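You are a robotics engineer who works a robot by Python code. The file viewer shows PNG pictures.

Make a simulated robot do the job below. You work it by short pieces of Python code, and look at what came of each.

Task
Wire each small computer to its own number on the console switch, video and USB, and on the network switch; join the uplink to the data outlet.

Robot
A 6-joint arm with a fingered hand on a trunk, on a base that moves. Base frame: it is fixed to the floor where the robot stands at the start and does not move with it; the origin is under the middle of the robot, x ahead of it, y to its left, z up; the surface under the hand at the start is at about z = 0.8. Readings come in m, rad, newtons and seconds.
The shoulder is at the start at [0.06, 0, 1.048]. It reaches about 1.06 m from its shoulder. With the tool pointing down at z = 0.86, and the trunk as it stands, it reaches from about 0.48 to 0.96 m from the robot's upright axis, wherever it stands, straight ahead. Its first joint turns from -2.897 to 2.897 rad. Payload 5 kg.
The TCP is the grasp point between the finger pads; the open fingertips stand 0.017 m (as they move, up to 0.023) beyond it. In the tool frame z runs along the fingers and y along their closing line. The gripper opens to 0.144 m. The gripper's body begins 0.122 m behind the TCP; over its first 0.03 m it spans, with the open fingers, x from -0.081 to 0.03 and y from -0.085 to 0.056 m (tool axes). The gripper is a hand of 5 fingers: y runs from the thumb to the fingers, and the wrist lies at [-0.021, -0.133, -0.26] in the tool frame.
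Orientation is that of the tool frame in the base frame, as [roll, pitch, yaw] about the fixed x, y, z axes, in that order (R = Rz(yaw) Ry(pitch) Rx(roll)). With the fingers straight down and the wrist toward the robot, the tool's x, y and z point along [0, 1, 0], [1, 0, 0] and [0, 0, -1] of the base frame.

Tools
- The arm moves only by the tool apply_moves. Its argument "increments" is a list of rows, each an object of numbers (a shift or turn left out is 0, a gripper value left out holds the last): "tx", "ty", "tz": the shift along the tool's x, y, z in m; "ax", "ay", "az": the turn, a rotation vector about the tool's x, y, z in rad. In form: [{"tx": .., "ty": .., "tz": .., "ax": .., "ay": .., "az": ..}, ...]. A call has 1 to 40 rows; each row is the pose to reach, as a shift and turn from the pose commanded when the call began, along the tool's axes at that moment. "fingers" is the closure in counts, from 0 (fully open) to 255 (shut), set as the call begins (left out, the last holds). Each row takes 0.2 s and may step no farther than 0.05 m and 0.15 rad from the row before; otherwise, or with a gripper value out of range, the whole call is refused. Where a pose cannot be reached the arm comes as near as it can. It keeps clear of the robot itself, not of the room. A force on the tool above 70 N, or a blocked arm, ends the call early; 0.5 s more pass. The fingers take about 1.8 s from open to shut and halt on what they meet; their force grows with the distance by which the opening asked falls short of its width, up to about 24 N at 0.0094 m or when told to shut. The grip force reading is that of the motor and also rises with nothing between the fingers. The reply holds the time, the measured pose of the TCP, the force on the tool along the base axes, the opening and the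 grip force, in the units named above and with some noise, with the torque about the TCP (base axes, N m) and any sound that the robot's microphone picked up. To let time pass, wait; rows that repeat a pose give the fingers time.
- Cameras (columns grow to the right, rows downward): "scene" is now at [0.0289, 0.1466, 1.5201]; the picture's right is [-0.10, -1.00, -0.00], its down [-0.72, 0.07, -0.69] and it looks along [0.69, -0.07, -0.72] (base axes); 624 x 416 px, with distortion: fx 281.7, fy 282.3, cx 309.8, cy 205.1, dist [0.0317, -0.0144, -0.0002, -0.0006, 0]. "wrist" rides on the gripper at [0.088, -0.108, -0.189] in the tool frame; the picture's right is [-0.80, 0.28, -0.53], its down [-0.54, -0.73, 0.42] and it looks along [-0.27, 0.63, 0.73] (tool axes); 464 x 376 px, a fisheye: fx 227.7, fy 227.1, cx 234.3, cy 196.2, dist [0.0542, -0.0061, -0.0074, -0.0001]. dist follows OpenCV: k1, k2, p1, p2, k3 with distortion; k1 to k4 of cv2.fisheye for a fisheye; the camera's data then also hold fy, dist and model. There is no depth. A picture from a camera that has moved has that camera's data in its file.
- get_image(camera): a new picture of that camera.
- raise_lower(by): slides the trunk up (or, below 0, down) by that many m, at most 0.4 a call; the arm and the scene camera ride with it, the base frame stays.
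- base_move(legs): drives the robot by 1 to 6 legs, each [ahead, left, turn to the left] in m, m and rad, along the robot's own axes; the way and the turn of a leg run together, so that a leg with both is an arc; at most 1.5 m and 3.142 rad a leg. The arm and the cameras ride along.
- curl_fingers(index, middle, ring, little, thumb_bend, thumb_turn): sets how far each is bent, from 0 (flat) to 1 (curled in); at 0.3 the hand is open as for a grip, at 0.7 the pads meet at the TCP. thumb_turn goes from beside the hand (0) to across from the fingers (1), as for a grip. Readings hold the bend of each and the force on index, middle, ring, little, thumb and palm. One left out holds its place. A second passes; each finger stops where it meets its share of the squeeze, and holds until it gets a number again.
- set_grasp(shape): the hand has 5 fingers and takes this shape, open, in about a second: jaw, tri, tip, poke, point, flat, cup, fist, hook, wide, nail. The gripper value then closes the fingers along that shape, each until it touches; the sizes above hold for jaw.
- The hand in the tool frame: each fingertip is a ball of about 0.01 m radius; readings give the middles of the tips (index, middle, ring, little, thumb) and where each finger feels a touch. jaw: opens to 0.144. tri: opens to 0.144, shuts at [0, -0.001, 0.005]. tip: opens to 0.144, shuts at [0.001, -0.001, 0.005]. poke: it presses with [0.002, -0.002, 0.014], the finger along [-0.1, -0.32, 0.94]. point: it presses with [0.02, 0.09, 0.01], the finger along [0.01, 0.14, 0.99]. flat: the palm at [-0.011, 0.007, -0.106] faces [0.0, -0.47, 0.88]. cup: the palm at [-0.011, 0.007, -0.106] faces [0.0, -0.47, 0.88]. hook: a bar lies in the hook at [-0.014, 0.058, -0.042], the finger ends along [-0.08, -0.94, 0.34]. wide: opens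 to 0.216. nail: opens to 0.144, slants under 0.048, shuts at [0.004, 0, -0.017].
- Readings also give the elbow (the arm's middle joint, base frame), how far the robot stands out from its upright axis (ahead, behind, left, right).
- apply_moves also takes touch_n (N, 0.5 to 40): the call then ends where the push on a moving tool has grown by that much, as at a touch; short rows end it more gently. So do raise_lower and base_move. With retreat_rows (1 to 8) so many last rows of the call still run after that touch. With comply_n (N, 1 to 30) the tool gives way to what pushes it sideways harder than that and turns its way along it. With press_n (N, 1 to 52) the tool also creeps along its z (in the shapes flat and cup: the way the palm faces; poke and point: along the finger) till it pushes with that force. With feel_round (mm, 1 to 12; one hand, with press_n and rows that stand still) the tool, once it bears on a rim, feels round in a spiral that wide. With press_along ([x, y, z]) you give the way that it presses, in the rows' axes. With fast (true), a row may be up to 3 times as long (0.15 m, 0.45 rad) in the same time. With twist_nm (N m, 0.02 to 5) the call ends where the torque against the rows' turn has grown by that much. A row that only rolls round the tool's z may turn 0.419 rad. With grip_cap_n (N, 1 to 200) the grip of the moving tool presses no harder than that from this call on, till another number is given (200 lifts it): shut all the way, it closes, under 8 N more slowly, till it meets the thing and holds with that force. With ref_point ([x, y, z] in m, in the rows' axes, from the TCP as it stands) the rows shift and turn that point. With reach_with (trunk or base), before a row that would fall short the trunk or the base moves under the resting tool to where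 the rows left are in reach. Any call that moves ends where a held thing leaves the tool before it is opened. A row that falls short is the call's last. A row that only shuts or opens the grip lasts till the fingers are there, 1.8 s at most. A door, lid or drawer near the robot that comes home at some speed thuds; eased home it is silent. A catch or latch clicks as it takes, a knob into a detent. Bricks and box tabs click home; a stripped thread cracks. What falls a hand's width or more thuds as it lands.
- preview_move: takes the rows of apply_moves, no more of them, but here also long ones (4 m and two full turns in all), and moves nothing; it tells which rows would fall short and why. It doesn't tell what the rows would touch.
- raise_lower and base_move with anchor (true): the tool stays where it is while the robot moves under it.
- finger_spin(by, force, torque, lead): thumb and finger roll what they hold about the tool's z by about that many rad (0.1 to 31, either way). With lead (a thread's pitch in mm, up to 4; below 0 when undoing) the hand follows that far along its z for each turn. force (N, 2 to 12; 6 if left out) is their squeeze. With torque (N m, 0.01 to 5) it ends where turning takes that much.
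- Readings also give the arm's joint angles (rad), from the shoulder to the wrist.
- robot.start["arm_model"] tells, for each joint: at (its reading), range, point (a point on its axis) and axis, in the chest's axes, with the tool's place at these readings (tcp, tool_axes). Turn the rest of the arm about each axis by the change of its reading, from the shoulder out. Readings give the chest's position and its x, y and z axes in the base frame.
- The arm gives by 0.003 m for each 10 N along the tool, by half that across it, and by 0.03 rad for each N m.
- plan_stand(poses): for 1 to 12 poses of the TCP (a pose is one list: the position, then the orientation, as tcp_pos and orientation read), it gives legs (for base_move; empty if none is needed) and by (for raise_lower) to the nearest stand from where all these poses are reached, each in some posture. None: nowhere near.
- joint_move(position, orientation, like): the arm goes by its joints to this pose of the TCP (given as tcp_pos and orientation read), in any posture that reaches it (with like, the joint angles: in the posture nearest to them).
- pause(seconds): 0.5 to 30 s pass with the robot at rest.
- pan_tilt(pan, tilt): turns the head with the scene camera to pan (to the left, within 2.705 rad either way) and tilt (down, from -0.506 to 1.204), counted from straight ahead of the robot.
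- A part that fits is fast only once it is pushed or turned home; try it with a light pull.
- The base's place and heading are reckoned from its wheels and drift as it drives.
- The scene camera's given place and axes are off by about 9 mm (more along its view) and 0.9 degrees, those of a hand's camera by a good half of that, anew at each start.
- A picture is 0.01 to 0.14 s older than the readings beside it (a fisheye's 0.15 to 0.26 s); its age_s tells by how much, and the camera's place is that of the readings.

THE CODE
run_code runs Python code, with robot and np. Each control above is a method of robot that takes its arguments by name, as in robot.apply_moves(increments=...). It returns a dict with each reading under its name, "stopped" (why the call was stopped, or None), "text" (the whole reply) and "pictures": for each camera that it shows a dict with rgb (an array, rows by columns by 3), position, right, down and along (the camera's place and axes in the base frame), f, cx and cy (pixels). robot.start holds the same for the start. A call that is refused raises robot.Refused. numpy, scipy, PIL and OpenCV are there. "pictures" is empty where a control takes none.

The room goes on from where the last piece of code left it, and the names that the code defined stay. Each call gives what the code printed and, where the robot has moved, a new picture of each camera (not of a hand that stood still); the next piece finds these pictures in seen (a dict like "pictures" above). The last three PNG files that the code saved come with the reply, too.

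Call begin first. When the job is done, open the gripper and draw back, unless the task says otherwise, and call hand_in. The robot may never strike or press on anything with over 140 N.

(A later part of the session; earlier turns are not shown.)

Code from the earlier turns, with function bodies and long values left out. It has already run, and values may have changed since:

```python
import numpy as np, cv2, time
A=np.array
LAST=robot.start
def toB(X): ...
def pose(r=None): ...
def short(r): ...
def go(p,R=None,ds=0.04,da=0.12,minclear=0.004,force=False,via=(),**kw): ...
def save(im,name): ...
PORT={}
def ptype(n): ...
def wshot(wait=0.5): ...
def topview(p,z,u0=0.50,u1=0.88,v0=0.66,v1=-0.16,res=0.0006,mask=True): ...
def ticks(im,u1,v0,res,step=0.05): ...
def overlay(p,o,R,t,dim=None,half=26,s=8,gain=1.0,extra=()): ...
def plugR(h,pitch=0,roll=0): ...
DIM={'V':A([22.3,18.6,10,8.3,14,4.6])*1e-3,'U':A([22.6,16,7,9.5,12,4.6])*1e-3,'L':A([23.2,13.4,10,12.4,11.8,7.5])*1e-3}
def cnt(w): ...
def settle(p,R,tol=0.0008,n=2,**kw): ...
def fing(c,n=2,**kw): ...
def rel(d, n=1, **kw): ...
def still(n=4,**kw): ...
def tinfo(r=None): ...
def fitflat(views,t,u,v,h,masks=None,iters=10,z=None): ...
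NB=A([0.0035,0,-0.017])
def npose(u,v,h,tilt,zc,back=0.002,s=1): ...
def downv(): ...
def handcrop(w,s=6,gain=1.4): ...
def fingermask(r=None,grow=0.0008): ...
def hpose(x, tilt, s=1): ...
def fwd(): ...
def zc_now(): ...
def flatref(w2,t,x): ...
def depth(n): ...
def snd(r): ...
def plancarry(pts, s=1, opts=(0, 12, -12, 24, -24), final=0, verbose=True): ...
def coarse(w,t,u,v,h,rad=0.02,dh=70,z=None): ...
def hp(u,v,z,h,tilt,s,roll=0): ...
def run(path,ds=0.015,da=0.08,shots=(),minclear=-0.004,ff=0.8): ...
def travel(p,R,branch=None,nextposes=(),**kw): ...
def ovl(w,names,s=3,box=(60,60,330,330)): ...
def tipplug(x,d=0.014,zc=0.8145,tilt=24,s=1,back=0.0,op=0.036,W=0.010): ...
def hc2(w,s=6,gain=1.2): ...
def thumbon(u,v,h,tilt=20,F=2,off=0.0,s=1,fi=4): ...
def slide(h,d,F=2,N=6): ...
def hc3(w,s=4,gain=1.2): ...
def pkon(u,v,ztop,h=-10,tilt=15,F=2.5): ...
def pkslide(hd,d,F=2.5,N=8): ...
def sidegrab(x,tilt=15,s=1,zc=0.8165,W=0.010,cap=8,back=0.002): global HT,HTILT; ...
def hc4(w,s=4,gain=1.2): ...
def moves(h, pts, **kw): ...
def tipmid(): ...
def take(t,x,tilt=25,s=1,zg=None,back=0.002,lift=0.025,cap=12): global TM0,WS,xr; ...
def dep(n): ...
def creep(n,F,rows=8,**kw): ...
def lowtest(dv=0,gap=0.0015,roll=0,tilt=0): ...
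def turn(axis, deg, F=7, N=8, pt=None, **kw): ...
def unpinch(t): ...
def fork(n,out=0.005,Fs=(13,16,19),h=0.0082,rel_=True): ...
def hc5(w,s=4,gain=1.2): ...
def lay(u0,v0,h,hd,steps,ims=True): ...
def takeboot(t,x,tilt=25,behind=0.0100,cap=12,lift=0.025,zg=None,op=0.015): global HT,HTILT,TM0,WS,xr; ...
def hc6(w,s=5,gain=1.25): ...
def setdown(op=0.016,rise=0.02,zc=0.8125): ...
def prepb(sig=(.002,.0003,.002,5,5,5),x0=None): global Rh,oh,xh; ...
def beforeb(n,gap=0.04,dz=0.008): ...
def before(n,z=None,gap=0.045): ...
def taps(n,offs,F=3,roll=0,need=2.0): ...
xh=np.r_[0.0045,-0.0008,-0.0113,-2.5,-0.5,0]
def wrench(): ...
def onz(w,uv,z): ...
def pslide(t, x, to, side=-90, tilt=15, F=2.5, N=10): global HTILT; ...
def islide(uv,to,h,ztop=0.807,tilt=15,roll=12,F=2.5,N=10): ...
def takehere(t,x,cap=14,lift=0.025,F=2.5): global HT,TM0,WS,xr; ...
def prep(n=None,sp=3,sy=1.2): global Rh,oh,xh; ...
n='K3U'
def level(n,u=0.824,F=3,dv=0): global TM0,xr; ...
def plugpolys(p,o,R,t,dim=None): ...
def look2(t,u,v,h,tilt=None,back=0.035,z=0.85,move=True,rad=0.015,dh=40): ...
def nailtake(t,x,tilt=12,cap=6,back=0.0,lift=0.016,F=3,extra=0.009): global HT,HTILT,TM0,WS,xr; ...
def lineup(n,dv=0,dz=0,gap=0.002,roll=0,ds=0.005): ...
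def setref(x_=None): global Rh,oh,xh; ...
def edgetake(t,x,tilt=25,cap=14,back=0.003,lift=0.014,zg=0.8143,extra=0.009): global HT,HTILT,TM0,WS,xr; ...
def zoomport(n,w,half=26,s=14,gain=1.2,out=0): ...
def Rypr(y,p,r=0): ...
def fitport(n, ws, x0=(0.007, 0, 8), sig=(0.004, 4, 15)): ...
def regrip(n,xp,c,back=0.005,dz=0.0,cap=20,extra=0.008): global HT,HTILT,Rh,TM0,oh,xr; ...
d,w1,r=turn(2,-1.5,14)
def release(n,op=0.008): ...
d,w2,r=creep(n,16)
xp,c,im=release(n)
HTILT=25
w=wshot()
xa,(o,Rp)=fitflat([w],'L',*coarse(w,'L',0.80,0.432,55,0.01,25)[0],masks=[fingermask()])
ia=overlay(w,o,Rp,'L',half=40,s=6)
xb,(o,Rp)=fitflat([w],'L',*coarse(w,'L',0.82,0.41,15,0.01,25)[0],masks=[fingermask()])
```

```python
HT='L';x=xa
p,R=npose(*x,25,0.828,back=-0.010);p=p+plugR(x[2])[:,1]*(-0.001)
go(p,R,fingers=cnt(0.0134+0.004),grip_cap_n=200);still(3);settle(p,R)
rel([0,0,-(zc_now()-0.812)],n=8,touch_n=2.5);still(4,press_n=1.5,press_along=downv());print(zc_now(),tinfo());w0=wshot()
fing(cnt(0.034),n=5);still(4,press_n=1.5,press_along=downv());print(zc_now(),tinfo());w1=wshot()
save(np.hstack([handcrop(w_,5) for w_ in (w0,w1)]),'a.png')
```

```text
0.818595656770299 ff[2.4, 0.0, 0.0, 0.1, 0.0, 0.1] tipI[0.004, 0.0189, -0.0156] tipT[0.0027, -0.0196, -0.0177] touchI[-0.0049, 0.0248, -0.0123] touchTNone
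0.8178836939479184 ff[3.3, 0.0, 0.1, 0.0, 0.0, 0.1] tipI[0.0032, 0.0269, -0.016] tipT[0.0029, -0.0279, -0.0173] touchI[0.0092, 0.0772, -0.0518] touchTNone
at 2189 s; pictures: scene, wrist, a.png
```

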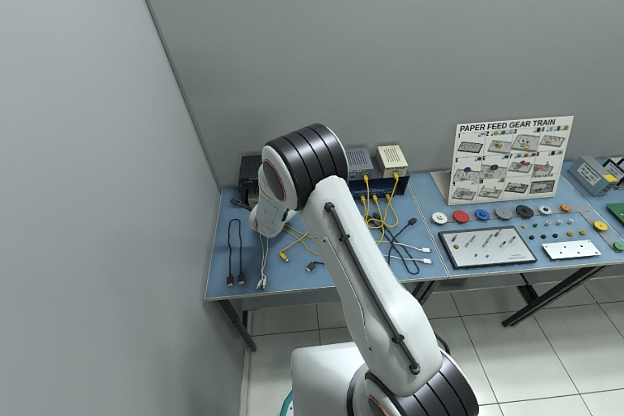

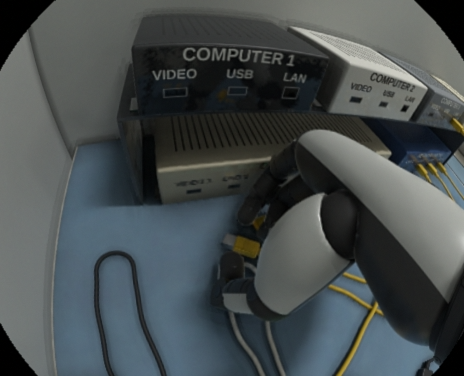

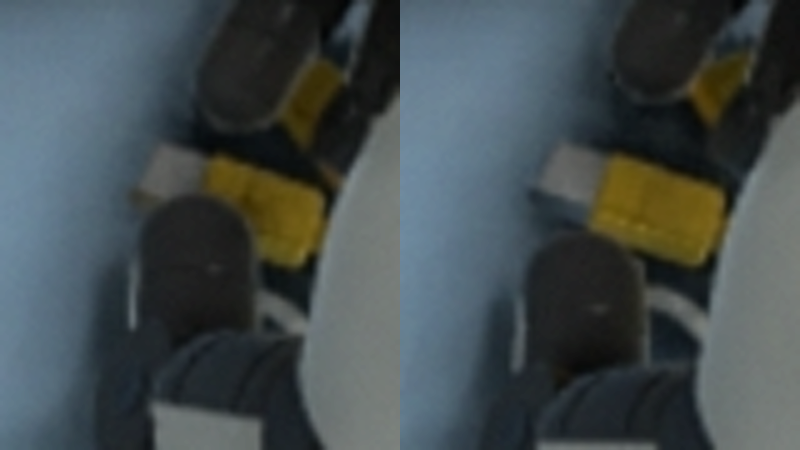

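```python
fing(cnt(0.023),n=4);print(tinfo());moves(x[2],[(-0.003,0,0),(-0.006,0,0),(-0.009,0,0),(-0.011,0,0)]);still(6,press_n=2,press_along=downv());print(zc_now(),tinfo());w1=wshot()
save(np.clip(handcrop(w1,5)*1.5,0,255).astype(np.uint8),'a.png')
```

```text
ff[0.1, 0.1, 0.0, 0.1, 0.0, 0.0] tipI[0.0029, 0.0232, -0.015] tipT[0.0031, -0.0233, -0.0179] touchINone touchTNone
0.8166877092034034 ff[2.4, 0.0, 0.0, 0.0, 0.0, 0.1] tipI[0.0029, 0.0215, -0.0155] tipT[0.0031, -0.0233, -0.0179] touchI[-0.0048, 0.0329, -0.0137] touchTNone
at 2194 s; pictures: scene, wrist, a.png
```

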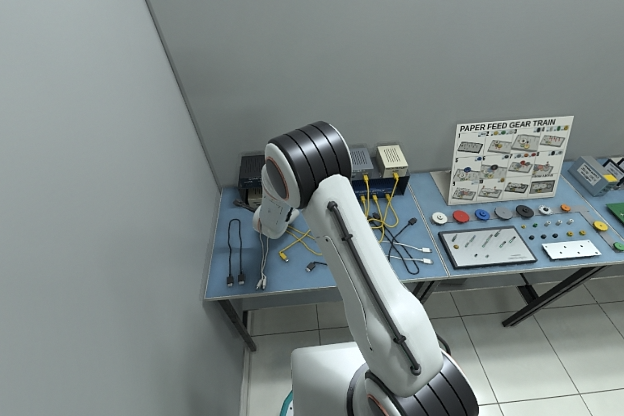

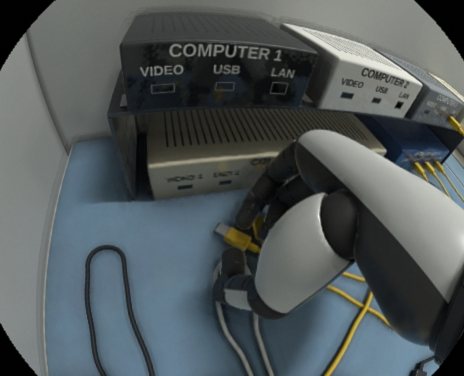

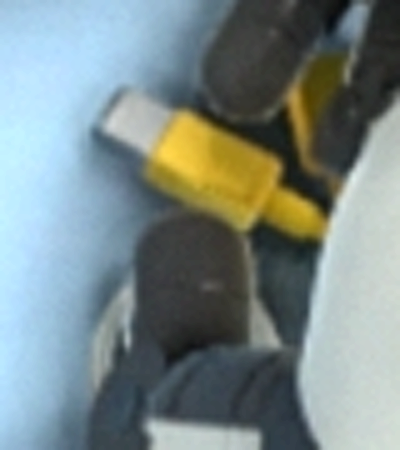

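```python
r=still(10,fingers=255,grip_cap_n=14);print(zc_now(),short(r),tinfo());w2=wshot()
rel([-0.004,0,0.025],n=6);still(3);print(short(LAST),tinfo());w3=wshot()
save(np.clip(np.hstack([handcrop(w_,5) for w_ in (w2,w3)])*1.5,0,255).astype(np.uint8),'a.png')
```

```text
0.8170876292998981 B[0.798  0.4292 0.8002] F[-0.7 -1.1  2.7] w0.0053 ff14.1 st=None  ff[11.7, 0.0, 0.0, 0.0, 11.8, 0.0] tipI[0.0057, 0.0117, -0.0147] tipT[0.0032, -0.0168, -0.0171] touchI[-0.0002, 0.0049, -0.0076] touchT[-0.0016, -0.0086, -0.0066]
B[0.794  0.428  0.8252] F[-0.7 -0.1  0.4] w0.0053 ff6.3 st=None  ff[6.0, 0.0, 0.1, 0.0, 6.0, 0.1] tipI[0.0042, 0.0116, -0.0157] tipT[0.0032, -0.0168, -0.0171] touchI[-0.0001, 0.0052, -0.0075] touchT[-0.0016, -0.0091, -0.0071]
at 2200 s; pictures: scene, wrist, a.png
```

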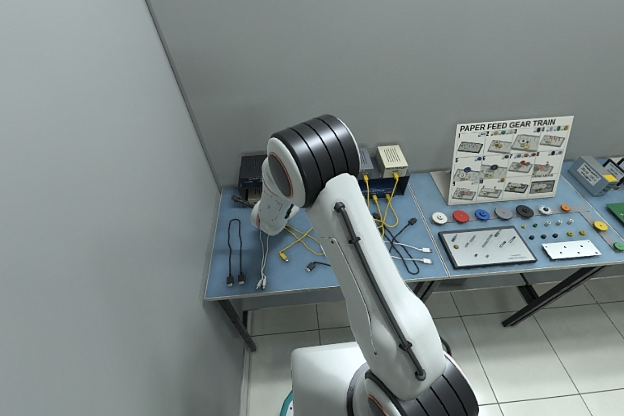

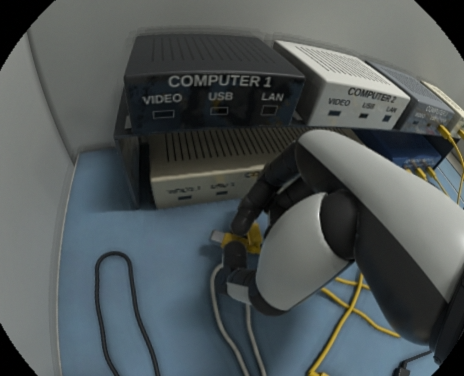

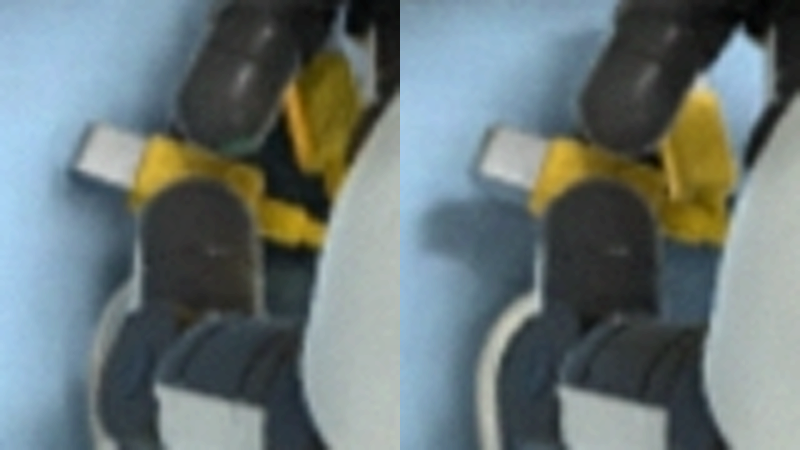

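```python
path=plancarry([(0.775,0.42,0.92,55),(0.765,0.41,1.02,50),(0.76,0.40,1.12,45)],final=1)
run(path,ds=0.012,shots=(1,2))
```

```text
plan 0.27 [-0.52  0.15  0.    1.97  2.41 -0.78 -0.81]
0 B[0.7776 0.4244 0.903 ] F[-0.1  0.1 -0.6] w0.0053 ff6.2 st=None  6.2 []
1 B[0.7668 0.4145 1.0024] F[ 0.3  0.2 -0.1] w0.0054 ff6.4 st=None  5.9 []
2 B[0.7629 0.4012 1.1052] F[-0.2 -0.1  0.3] w0.0055 ff6.8 st=None  6.1 []
at 2208 s; pictures: scene, wrist, a.png
```

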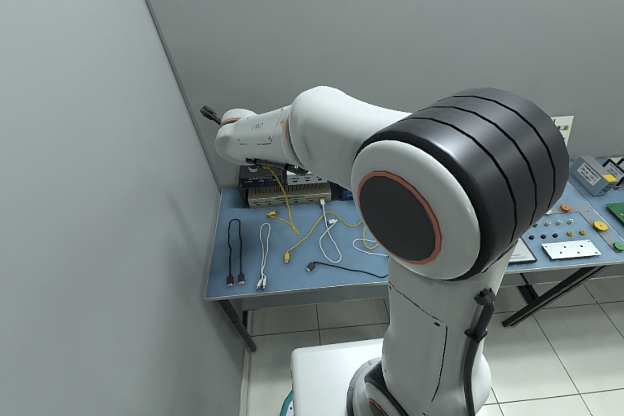

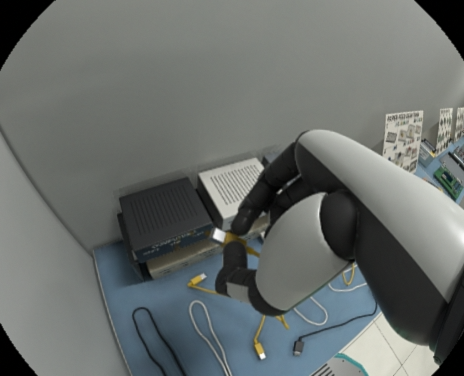

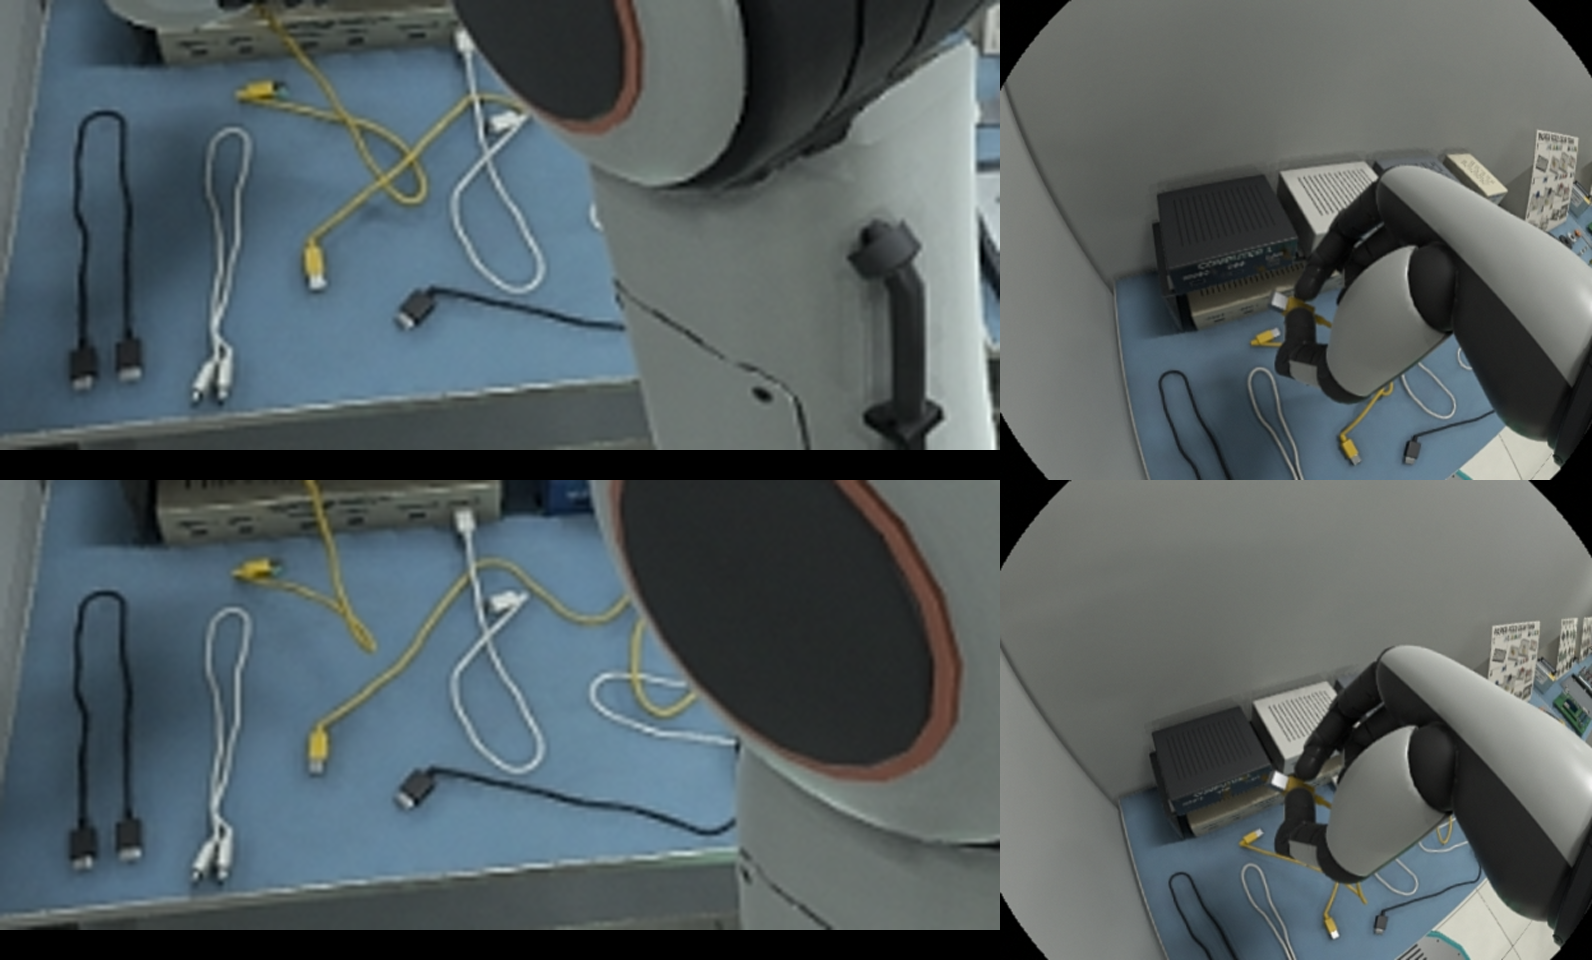

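```python
HT='L';n='N1';TM0=tipmid();xr,im0=flatref(w2,'L',(0.797,0.429,56))
path=plancarry([(0.765,0.30,1.04,30),(0.765,0.20,0.95,15),(0.775,0.135,0.875,5),before(n,z=0.85)])
run(path,ds=0.012,shots=(1,3));im1=prep(n,sp=2);save(np.hstack([im0,im1]),'b.png')
```

```text
flatref [ 0.0011 -0.0019 -0.0057 -0.7153  0.0686 -0.2188]
plan 0.18 [-0.13  0.71  0.    1.97  1.95 -0.83  0.18]
0 B[0.768  0.3017 1.0215] F[-0.5 -0.5  0.5] w0.0055 ff5.7 st=None  6.0 []
1 B[0.769  0.2017 0.9338] F[-0.3 -0.4 -0.7] w0.0055 ff6.2 st=None  5.9 []
2 B[0.7794 0.134  0.8579] F[-0.3  0.4  0.8] w0.0054 ff6.6 st=None  6.1 []
3 B[0.7861 0.106  0.8333] F[-0.6  0.7  1.4] w0.0054 ff6.4 st=None  6.2 []
hand [ 0.0006 -0.0022 -0.0066 -2.8202  6.5276  0.0202] ref [ 0.0011 -0.0019 -0.0057 -0.7153  0.0686 -0.2188] w 0.0054 ff[6.3, 0.0, 0.0, 0.0, 6.2, 0.0] tipI[0.0046, 0.0117, -0.0146] tipT[0.0027, -0.0169, -0.0169] touchI[-0.0019, 0.0043, -0.0072] touchT[-0.0021, -0.0092, -0.007]
at 2221 s; pictures: scene, wrist, a.png, b.png
```

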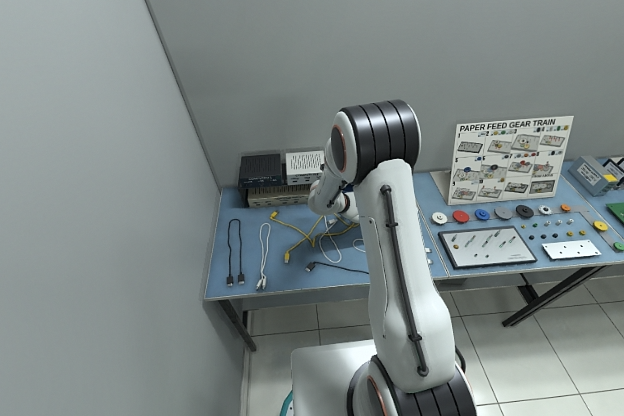

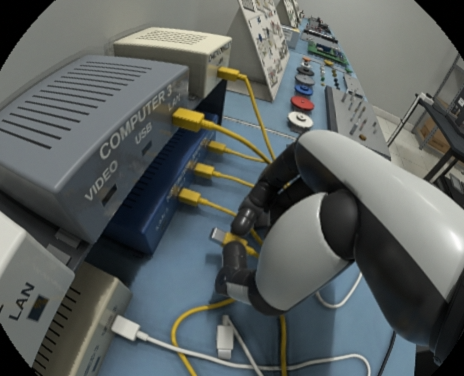

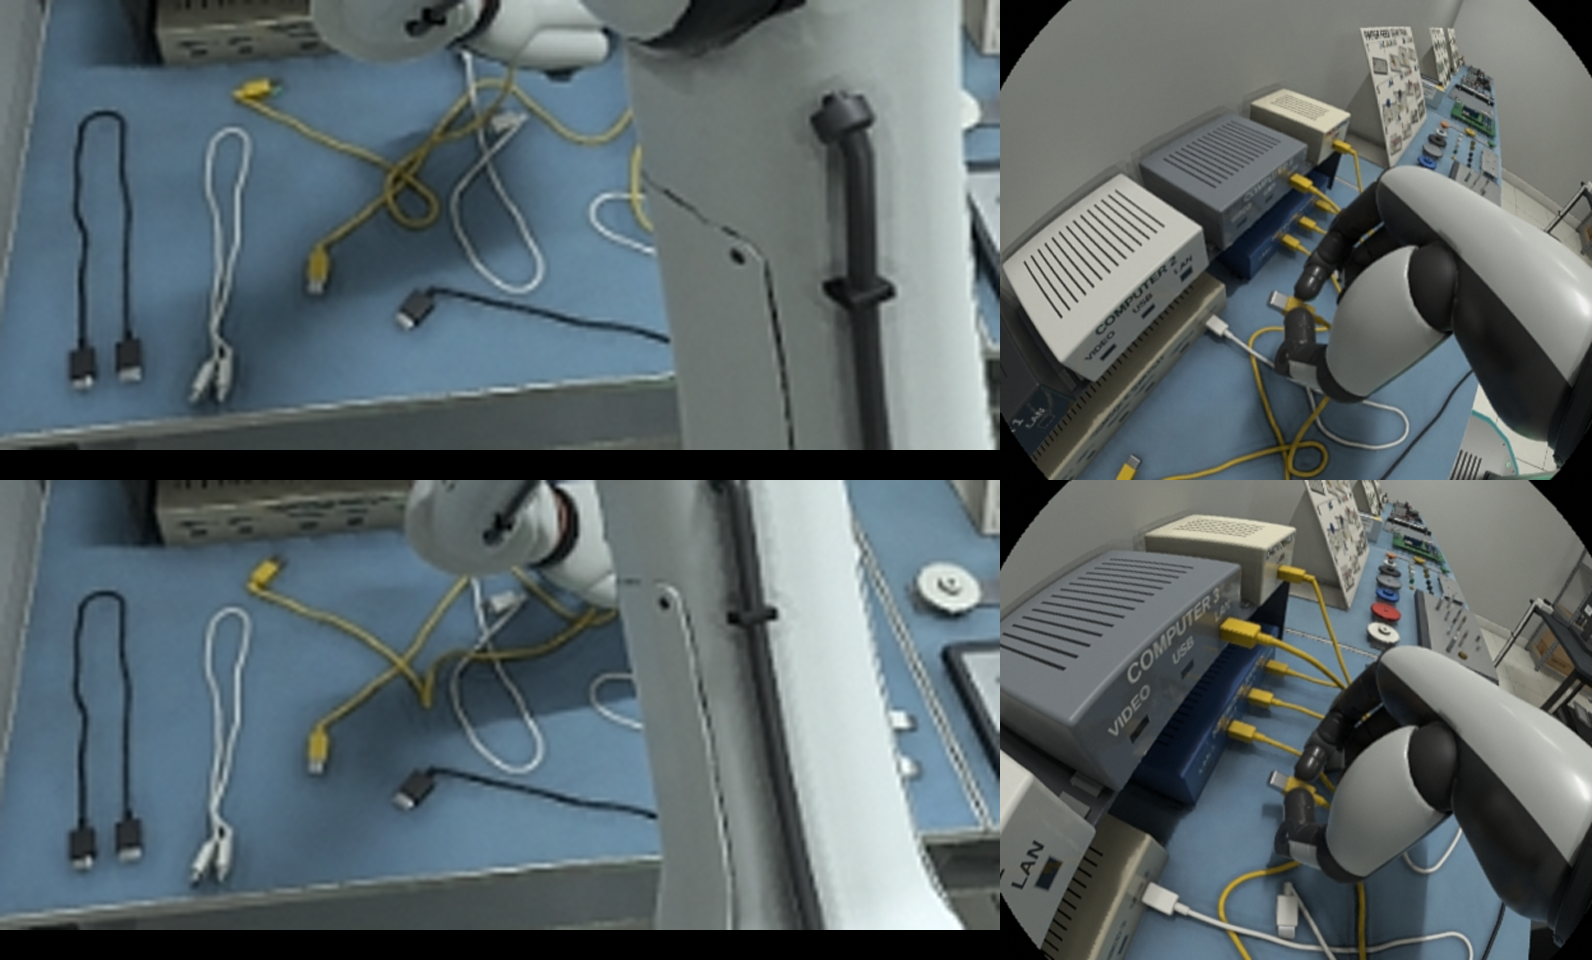

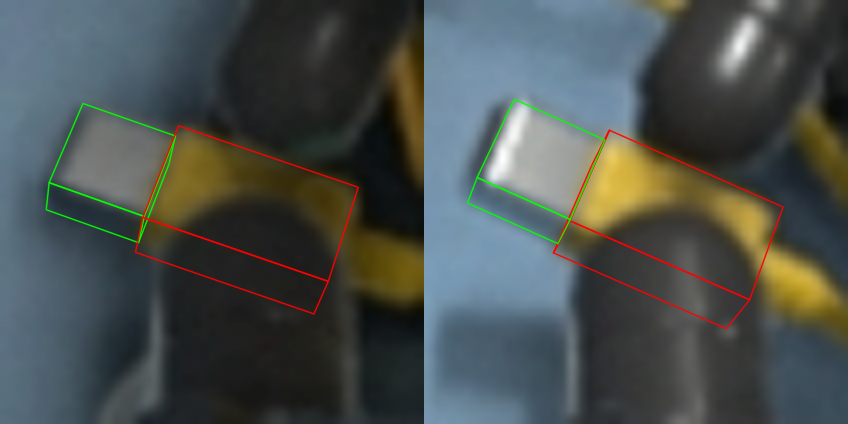

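```python
def level(n,u=0.824,F=2.5,dv=0,z0=0.828):
    global xr,TM0
    b=toB(PORT[n]);go(*npose(u,b[1]+dv,-xr[3],HTILT,z0,back=0.0),ds=0.008,minclear=-0.004);w0=wshot()
    rel([0,0,0.814-zc_now()],n=8,touch_n=1.5);still(8,press_n=F,press_along=downv());print('zc %.4f'%zc_now(),tinfo(),LAST['width']);w=wshot();TM0=tipmid()
    c=toB(pose()[0]+pose()[1]@hpose(xr,HTILT,1)[0]);xr,im=flatref(w,HT,(c[0],c[1],0))
    rel([0,0,0.012],n=4);im2=prep(n,sp=2)
    return np.hstack([handcrop(w0,4),handcrop(w,4),cv2.resize(im,(360,360)),cv2.resize(im2,(360,360))])
save(level(n,dv=0.022),'a.png')
```

```text
zc 0.8180 ff[13.4, 0.1, 0.1, 0.0, 13.0, 0.0] tipI[0.0061, 0.0123, -0.0154] tipT[0.0043, -0.0166, -0.0167] touchI[0.0006, 0.005, -0.0073] touchT[-0.0018, -0.0087, -0.0059] 0.0047
flatref [ 0.0002 -0.0019 -0.0054  2.3113 -0.0885 -0.2278]
hand [-0.0003 -0.0025 -0.0059  0.192  -2.162   0.2182] ref [ 0.0002 -0.0019 -0.0054  2.3113 -0.0885 -0.2278] w 0.0039 ff[7.2, 0.0, 0.1, 0.0, 7.2, 0.0] tipI[0.005, 0.0121, -0.0148] tipT[0.0031, -0.0174, -0.0166] touchI[-0.0014, 0.0053, -0.0069] touchT[-0.0013, -0.009, -0.0063]
at 2229 s; pictures: scene, wrist, a.png
```

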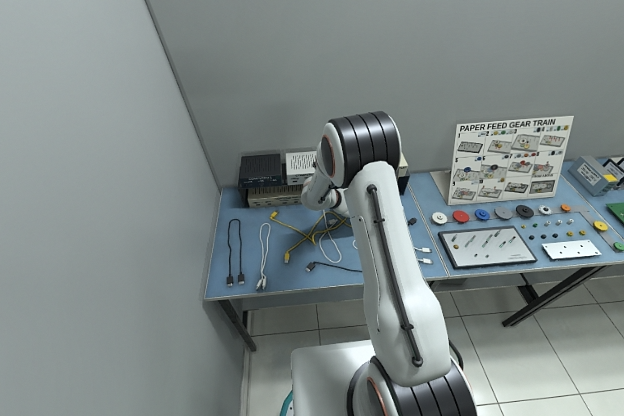

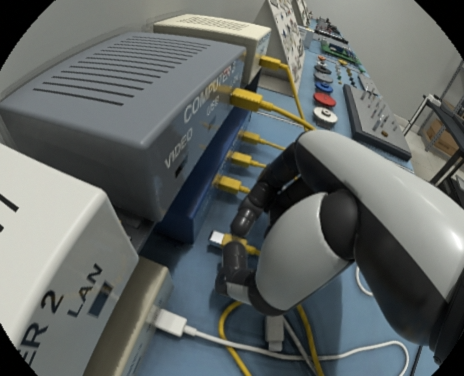

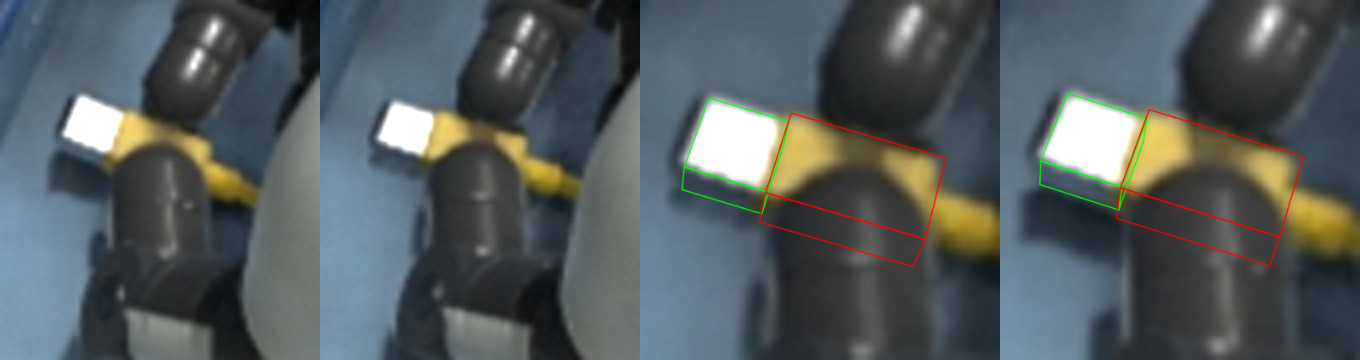

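```python
setref((xr+xh)/2*A([1,1,1,1,0,0]));rel([0,0,0.004]);lineup(n,0,0);w0=wshot();print(depth(n),LAST['width'],tinfo())
if LAST['width']>0.003: d,w,r=creep(n,3);wrench()
save(np.hstack([zoomport(n,w_,s=8,out=0.012) for w_ in (w0,w)]),'a.png')
```

```text
align corr mm [ 2.8 -0.2 -0.5]
[-1.659   0.0431 -1.1692] 0.0025 ff[7.8, 0.0, 0.0, 0.1, 7.8, 0.0] tipI[0.0037, 0.0109, -0.0149] tipT[0.0031, -0.0174, -0.0166] touchI[-0.0022, 0.0049, -0.0065] touchT[-0.0035, -0.0094, -0.0056]
at 2237 s; pictures: scene, wrist, a.png
```

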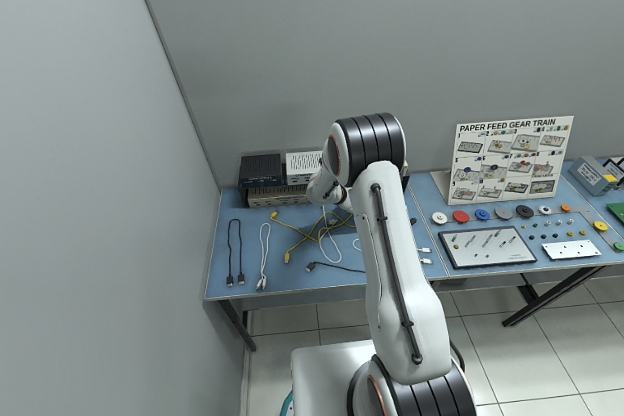

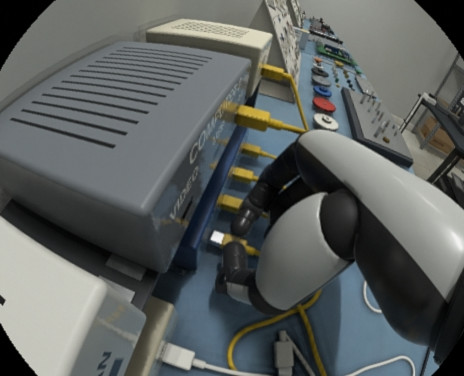

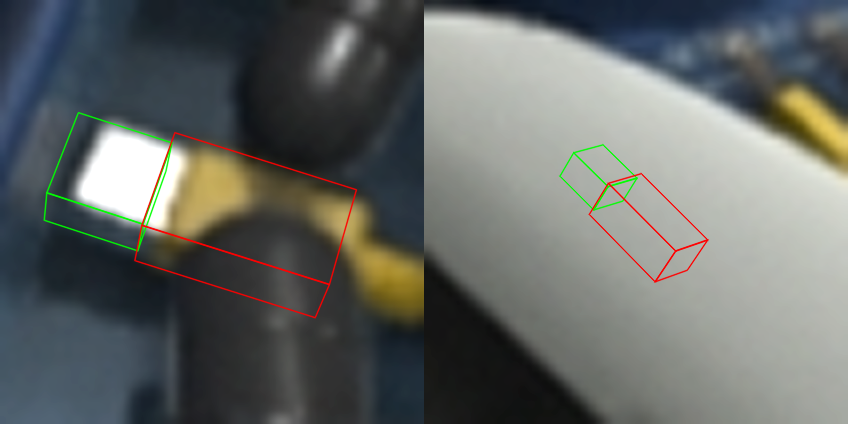

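```python
rel([0,0,0.0015]);d,w,r=creep(n,3);print(LAST['width']);w2=w
if d[0]>1.5 and LAST['width']>0.001: d,w2,r=turn(0,-2,5);print(LAST['width'])
save(np.hstack([zoomport(n,w_,s=8,out=0.010) for w_ in (w,w2)]),'a.png')
```

```text
creep 3 N depth [-0.2  0.1  2.2] F [-2.8  1.  -0.6] ff[14.0, 0.0, 0.0, 0.0, 14.6, 0.0] tipI[0.0053, 0.0109, -0.0149] tipT[0.0034, -0.017, -0.0162] touchI[-0.0017, 0.0038, -0.006] touchT[-0.0036, -0.01, -0.0051] []
0.0024
at 2240 s; pictures: scene, wrist, a.png
```

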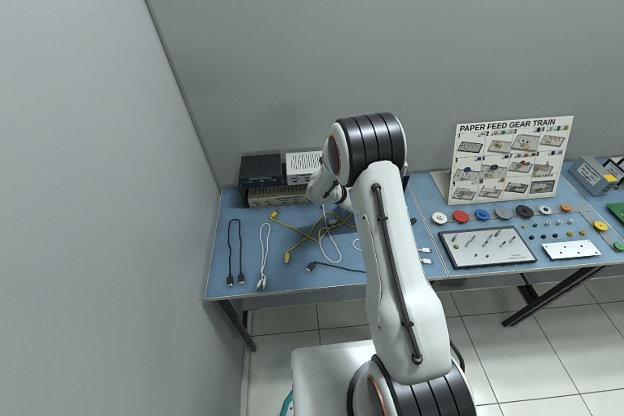

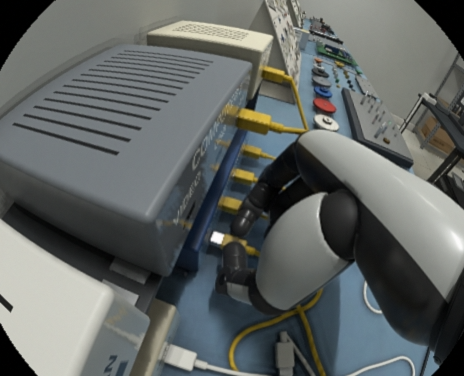

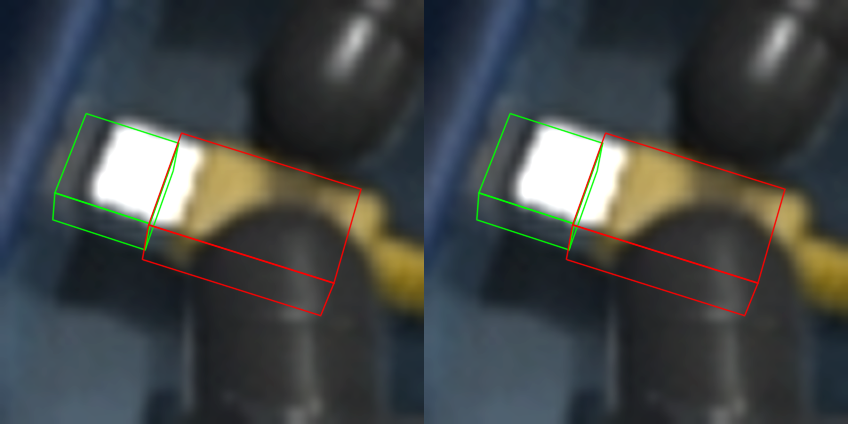

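```python
rel([-0.003,0,0],n=2);rel([0,0.0005,-0.0017]);still(2);print(depth(n));d,w,r=creep(n,3,rows=10);print(LAST['width']);w2=w
if d[0]>1.3 and LAST['width']>0.001: d,w2,r=turn(0,-2,5);print(LAST['width'])
save(np.hstack([zoomport(n,w_,s=8,out=0.010) for w_ in (w,w2)]),'a.png')
```

```text
[-1.9964 -1.0356  0.2514]
creep 3 N depth [ 1.1 -1.   0.4] F [-1.7  0.1 -0.5] ff[14.4, 0.1, 0.1, 0.0, 14.5, 0.0] tipI[0.0055, 0.0109, -0.0151] tipT[0.0013, -0.0168, -0.0157] touchI[-0.001, 0.0047, -0.0065] touchT[-0.0038, -0.0087, -0.006] []
0.0022
at 2245 s; pictures: scene, wrist, a.png
```

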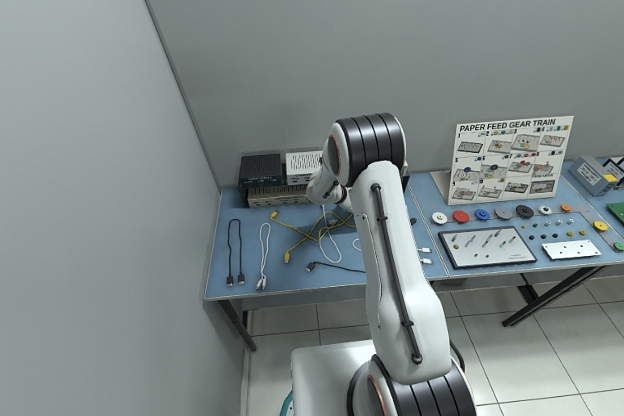

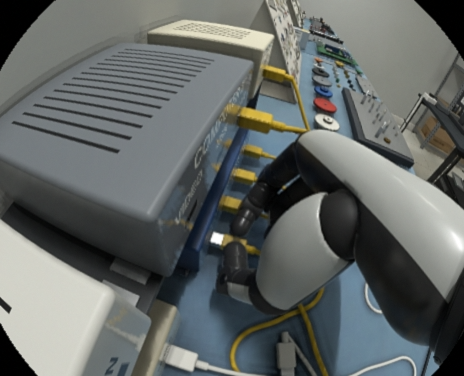

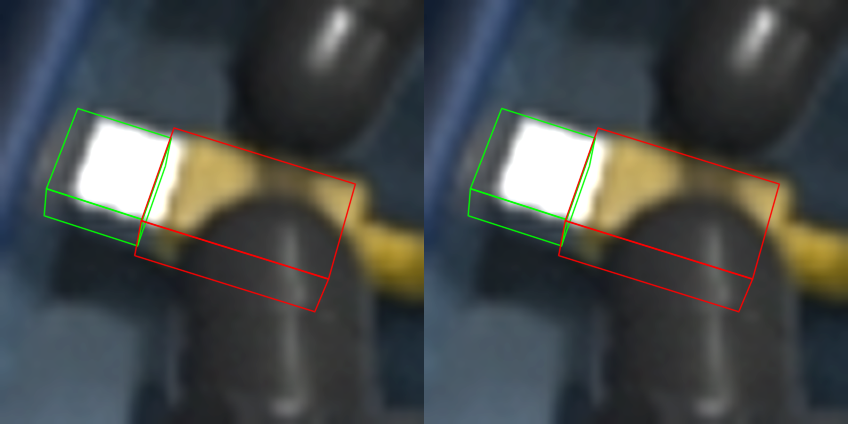

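```python
d,w,r=creep(n,4.5);print(LAST['width']);d,w2,r=turn(0,-2,5);print(LAST['width']);wrench()
save(np.hstack([zoomport(n,w_,s=8,out=0.008) for w_ in (w,w2)]),'a.png')
```

```text
creep 4 N depth [ 3.9 -0.6  0. ] F [-3.7 -0.6 -0.4] ff[15.1, 0.0, 0.1, 0.1, 14.1, 0.0] tipI[0.0055, 0.0109, -0.0151] tipT[0.002, -0.0167, -0.0161] touchI[-0.0009, 0.0046, -0.006] touchT[-0.0045, -0.0085, -0.0063] []
0.0022
turn 0 -2 depth [ 3.9 -1.8  0.6] F [-4.6 -1.5 -0.1] ff[15.7, 0.0, 0.1, 0.0, 14.4, 0.0] tipI[0.005, 0.0125, -0.0135] tipT[0.0024, -0.0158, -0.0177] touchI[-0.0014, 0.0043, -0.0055] touchT[-0.0035, -0.0075, -0.0062] []
0.0026
F [-4.5  -1.08 -0.48] torque about tip Nmm [  14. -242.  -90.] rt [0.023  0.0025 0.0051]
at 2252 s; pictures: scene, wrist, a.png
```

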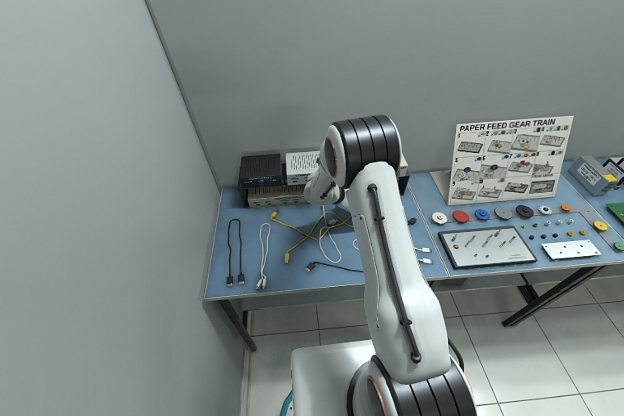

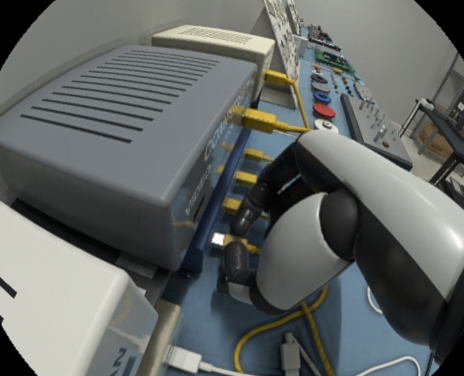

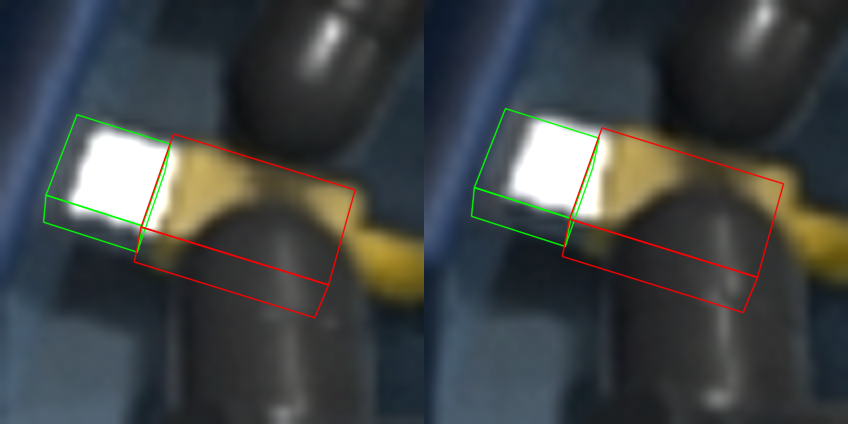

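```python
GP=A([-0.002,-0.002,-0.006])
d,w,r=turn(1,-4,3,pt=GP);wrench();d,w2,r=turn(0,3,6);wrench();print(LAST['width'])
save(np.hstack([zoomport(n,w_,s=8,out=0.008) for w_ in (w,w2)]),'a.png')
```

```text
turn 1 -4 depth [ 5.7 -0.5  2.3] F [-1.6  0.5  0.3] ff[11.1, 0.1, 0.1, 0.1, 11.1, 0.0] tipI[0.0037, 0.012, -0.0142] tipT[0.0006, -0.0155, -0.0167] touchI[-0.0022, 0.0061, -0.0058] touchT[-0.0039, -0.008, -0.0059] []
F [0.09 1.41 0.01] torque about tip Nmm [-55.  20. -45.] rt [0.0227 0.0025 0.0065]
turn 0 3 depth [ 8.4 -1.5  1.4] F [-5.1  0.8  1.9] ff[16.6, 0.0, 0.0, 0.0, 14.3, 0.0] tipI[0.0051, 0.0109, -0.0154] tipT[0.0023, -0.0152, -0.0168] touchI[-0.0011, 0.0047, -0.0065] touchT[-0.0026, -0.0087, -0.0069] []
F [-4.41  0.89  2.  ] torque about tip Nmm [-204.   80.  -86.] rt [0.0227 0.0021 0.0066]
0.0023
at 2262 s; pictures: scene, wrist, a.png
```

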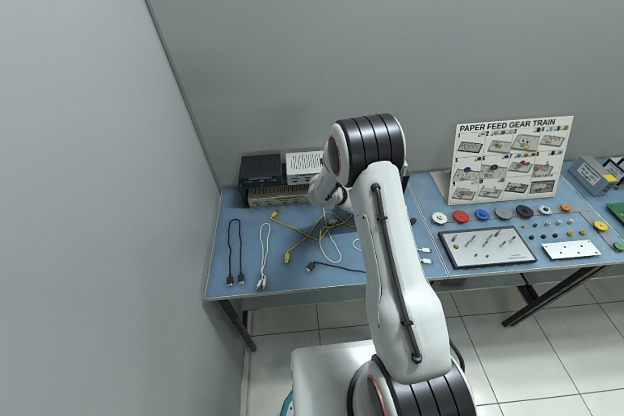

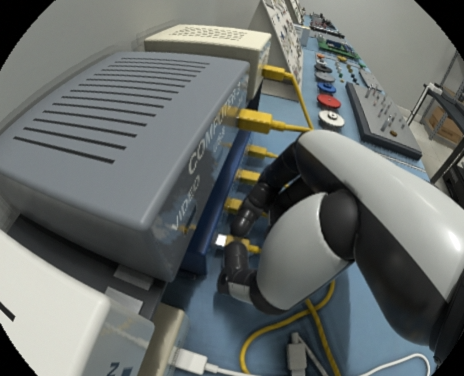

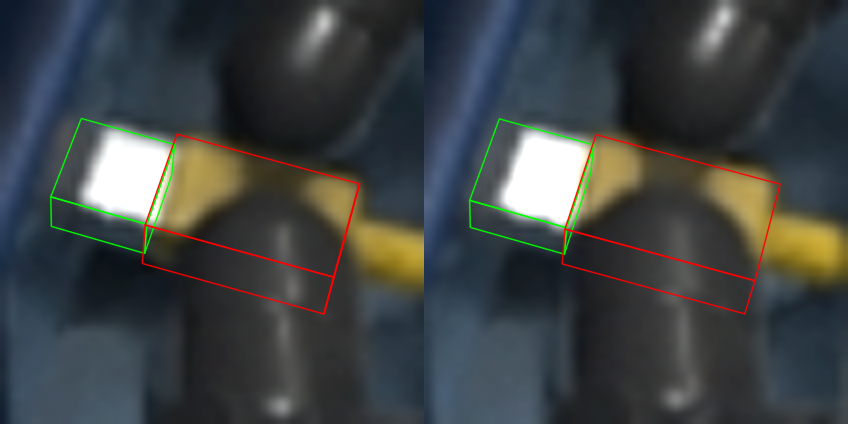

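```python
still(4,press_n=1,press_along=fwd());HTILT=29
moves(0,[(0,0,0),(0,-0.001,0.001),(0,-0.0015,0.002),(0,-0.0015,0.003),(0,-0.0015,0.003)],fingers=cnt(0.0134),grip_cap_n=200);print(short(LAST),tinfo())
rel([-0.002,0,0.005],n=2);rel([-0.026,0,0.0],n=5);w=wshot();xp,c,im=fitport(n,[w],x0=(0.007,0,4));save(im,'a.png')
```

```text
B[0.848  0.1024 0.8175] F[-1.4  0.5 -0.9] w0.0150 ff0.0 st=None  ff[0.0, 0.0, 0.0, 0.0, 0.0, 0.0] tipI[0.0041, 0.0184, -0.0152] tipT[0.0033, -0.0187, -0.0179] touchINone touchTNone
out 5.9 yaw -0.7 pitch 1.3 [0.2 0.7 1.3] centre [0.845  0.1044 0.8192]
at 2267 s; pictures: scene, wrist, a.png
```

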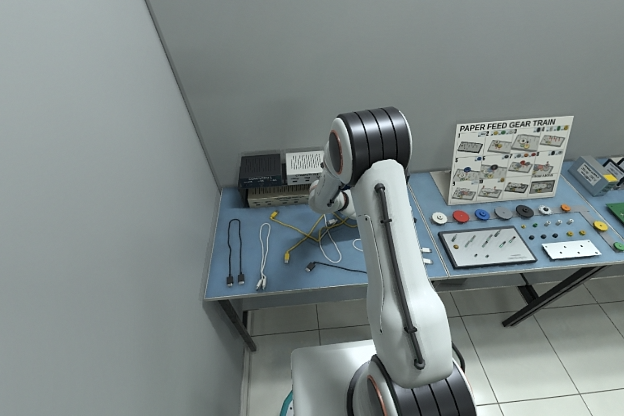

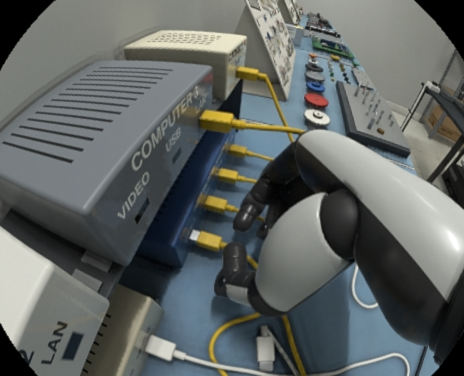

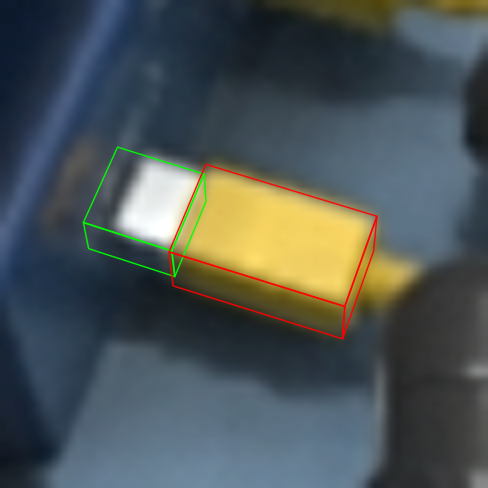

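```python
def fork2(n,out,h=0.007,Fs=(8,13,16,19),gap=None,cap=8,dv=0,roll=0,comply=None):
    t=ptype(n);b=toB(PORT[n]);ub=0.8625-out-DIM[t][0]-0.0135;useat=0.8625-DIM[t][0]
    p,R=hp(ub,b[1]-0.001+dv,b[2]+h,0,HTILT,1,roll);go(p,R,ds=0.004,minclear=-0.004);settle(p,R)
    ims=[zoomport(n,wshot(),s=7,out=out)]
    r=still(6,fingers=255 if gap is None else cnt(gap),grip_cap_n=cap if gap is None else 200);print('boot',short(r),tinfo());ims.append(zoomport(n,wshot(),s=7,out=out));got=False
    for F in Fs:
        kw=dict(comply_n=comply) if comply else {}
        r=still(7,press_n=F,press_along=fwd(),**kw);X=toB(pose()[0]+pose()[1]@NB);print(F,'ball-rear %.1f dz %.1f'%((X[0]-useat)*1000,(X[2]-b[2])*1000),np.round(toB(A(r.get('mean force',r['force']))),1),tinfo(),snd(r))
        if snd(r): got=True;break
        if X[0]>useat-0.001: print('too far');break
    ims.append(zoomport(n,wshot(),s=7))
    if got:
        r=still(4,press_n=14,press_along=fwd());print('ball-rear %.1f'%((toB(pose()[0]+pose()[1]@NB)[0]-useat)*1000),snd(r))
        still(3,press_n=1,press_along=fwd());r=moves(0,[(0,0,0),(-0.001,-0.001,0.002),(-0.002,-0.001,0.005),(-0.003,-0.001,0.012),(-0.004,-0.001,0.02)],fingers=cnt(0.014),grip_cap_n=200)
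        r=rel([-0.025,0,0.005],n=3);xp,c,im=fitport(n,[wshot()],x0=(0.001,0,0));ims.append(cv2.resize(im,ims[0].shape[:2]))
    return got,np.hstack(ims)
got,im=fork2(n,0.0065,h=0.007);print(got);save(im,'a.png')
```

```text
boot B[0.8251 0.1042 0.8111] F[-1.  -2.7  0. ] w0.0002 ff8.3 st=None  ff[10.4, 0.0, 0.0, 0.0, 7.9, 0.0] tipI[0.005, 0.0102, -0.0149] tipT[0.003, -0.0141, -0.0167] touchI[0.0092, 0.0055, -0.0041] touchT[0.0015, -0.0062, -0.0065]
8 ball-rear -17.0 dz 7.7 [-5.2 -2.5  0.1] ff[10.7, 0.0, 0.1, 0.0, 10.2, 0.0] tipI[0.005, 0.0102, -0.0149] tipT[0.0026, -0.013, -0.0173] touchI[0.0093, 0.005, -0.0048] touchT[0.0016, -0.0061, -0.0055] []
13 ball-rear -14.7 dz 6.2 [-10.3  -2.6   1.2] ff[12.6, 0.0, 0.0, 0.0, 12.4, 0.0] tipI[0.005, 0.0102, -0.0149] tipT[0.0014, -0.0124, -0.0172] touchI[0.008, 0.0039, -0.006] touchT[0.0031, -0.0061, -0.0076] []
16 ball-rear -9.7 dz 8.2 [-12.3  -2.6   1.6] ff[13.0, 0.0, 0.1, 0.0, 14.1, 0.1] tipI[0.005, 0.0102, -0.0149] tipT[0.0005, -0.0126, -0.0184] touchI[0.0079, 0.0047, -0.0063] touchT[0.0023, -0.0061, -0.007] ['heard: snap']
ball-rear -9.4 []
out 1.2 yaw 2.2 pitch -0.9 [0.3 0.9 1.7] centre [0.8497 0.1036 0.8199]
True
at 2284 s; pictures: scene, wrist, a.png
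```

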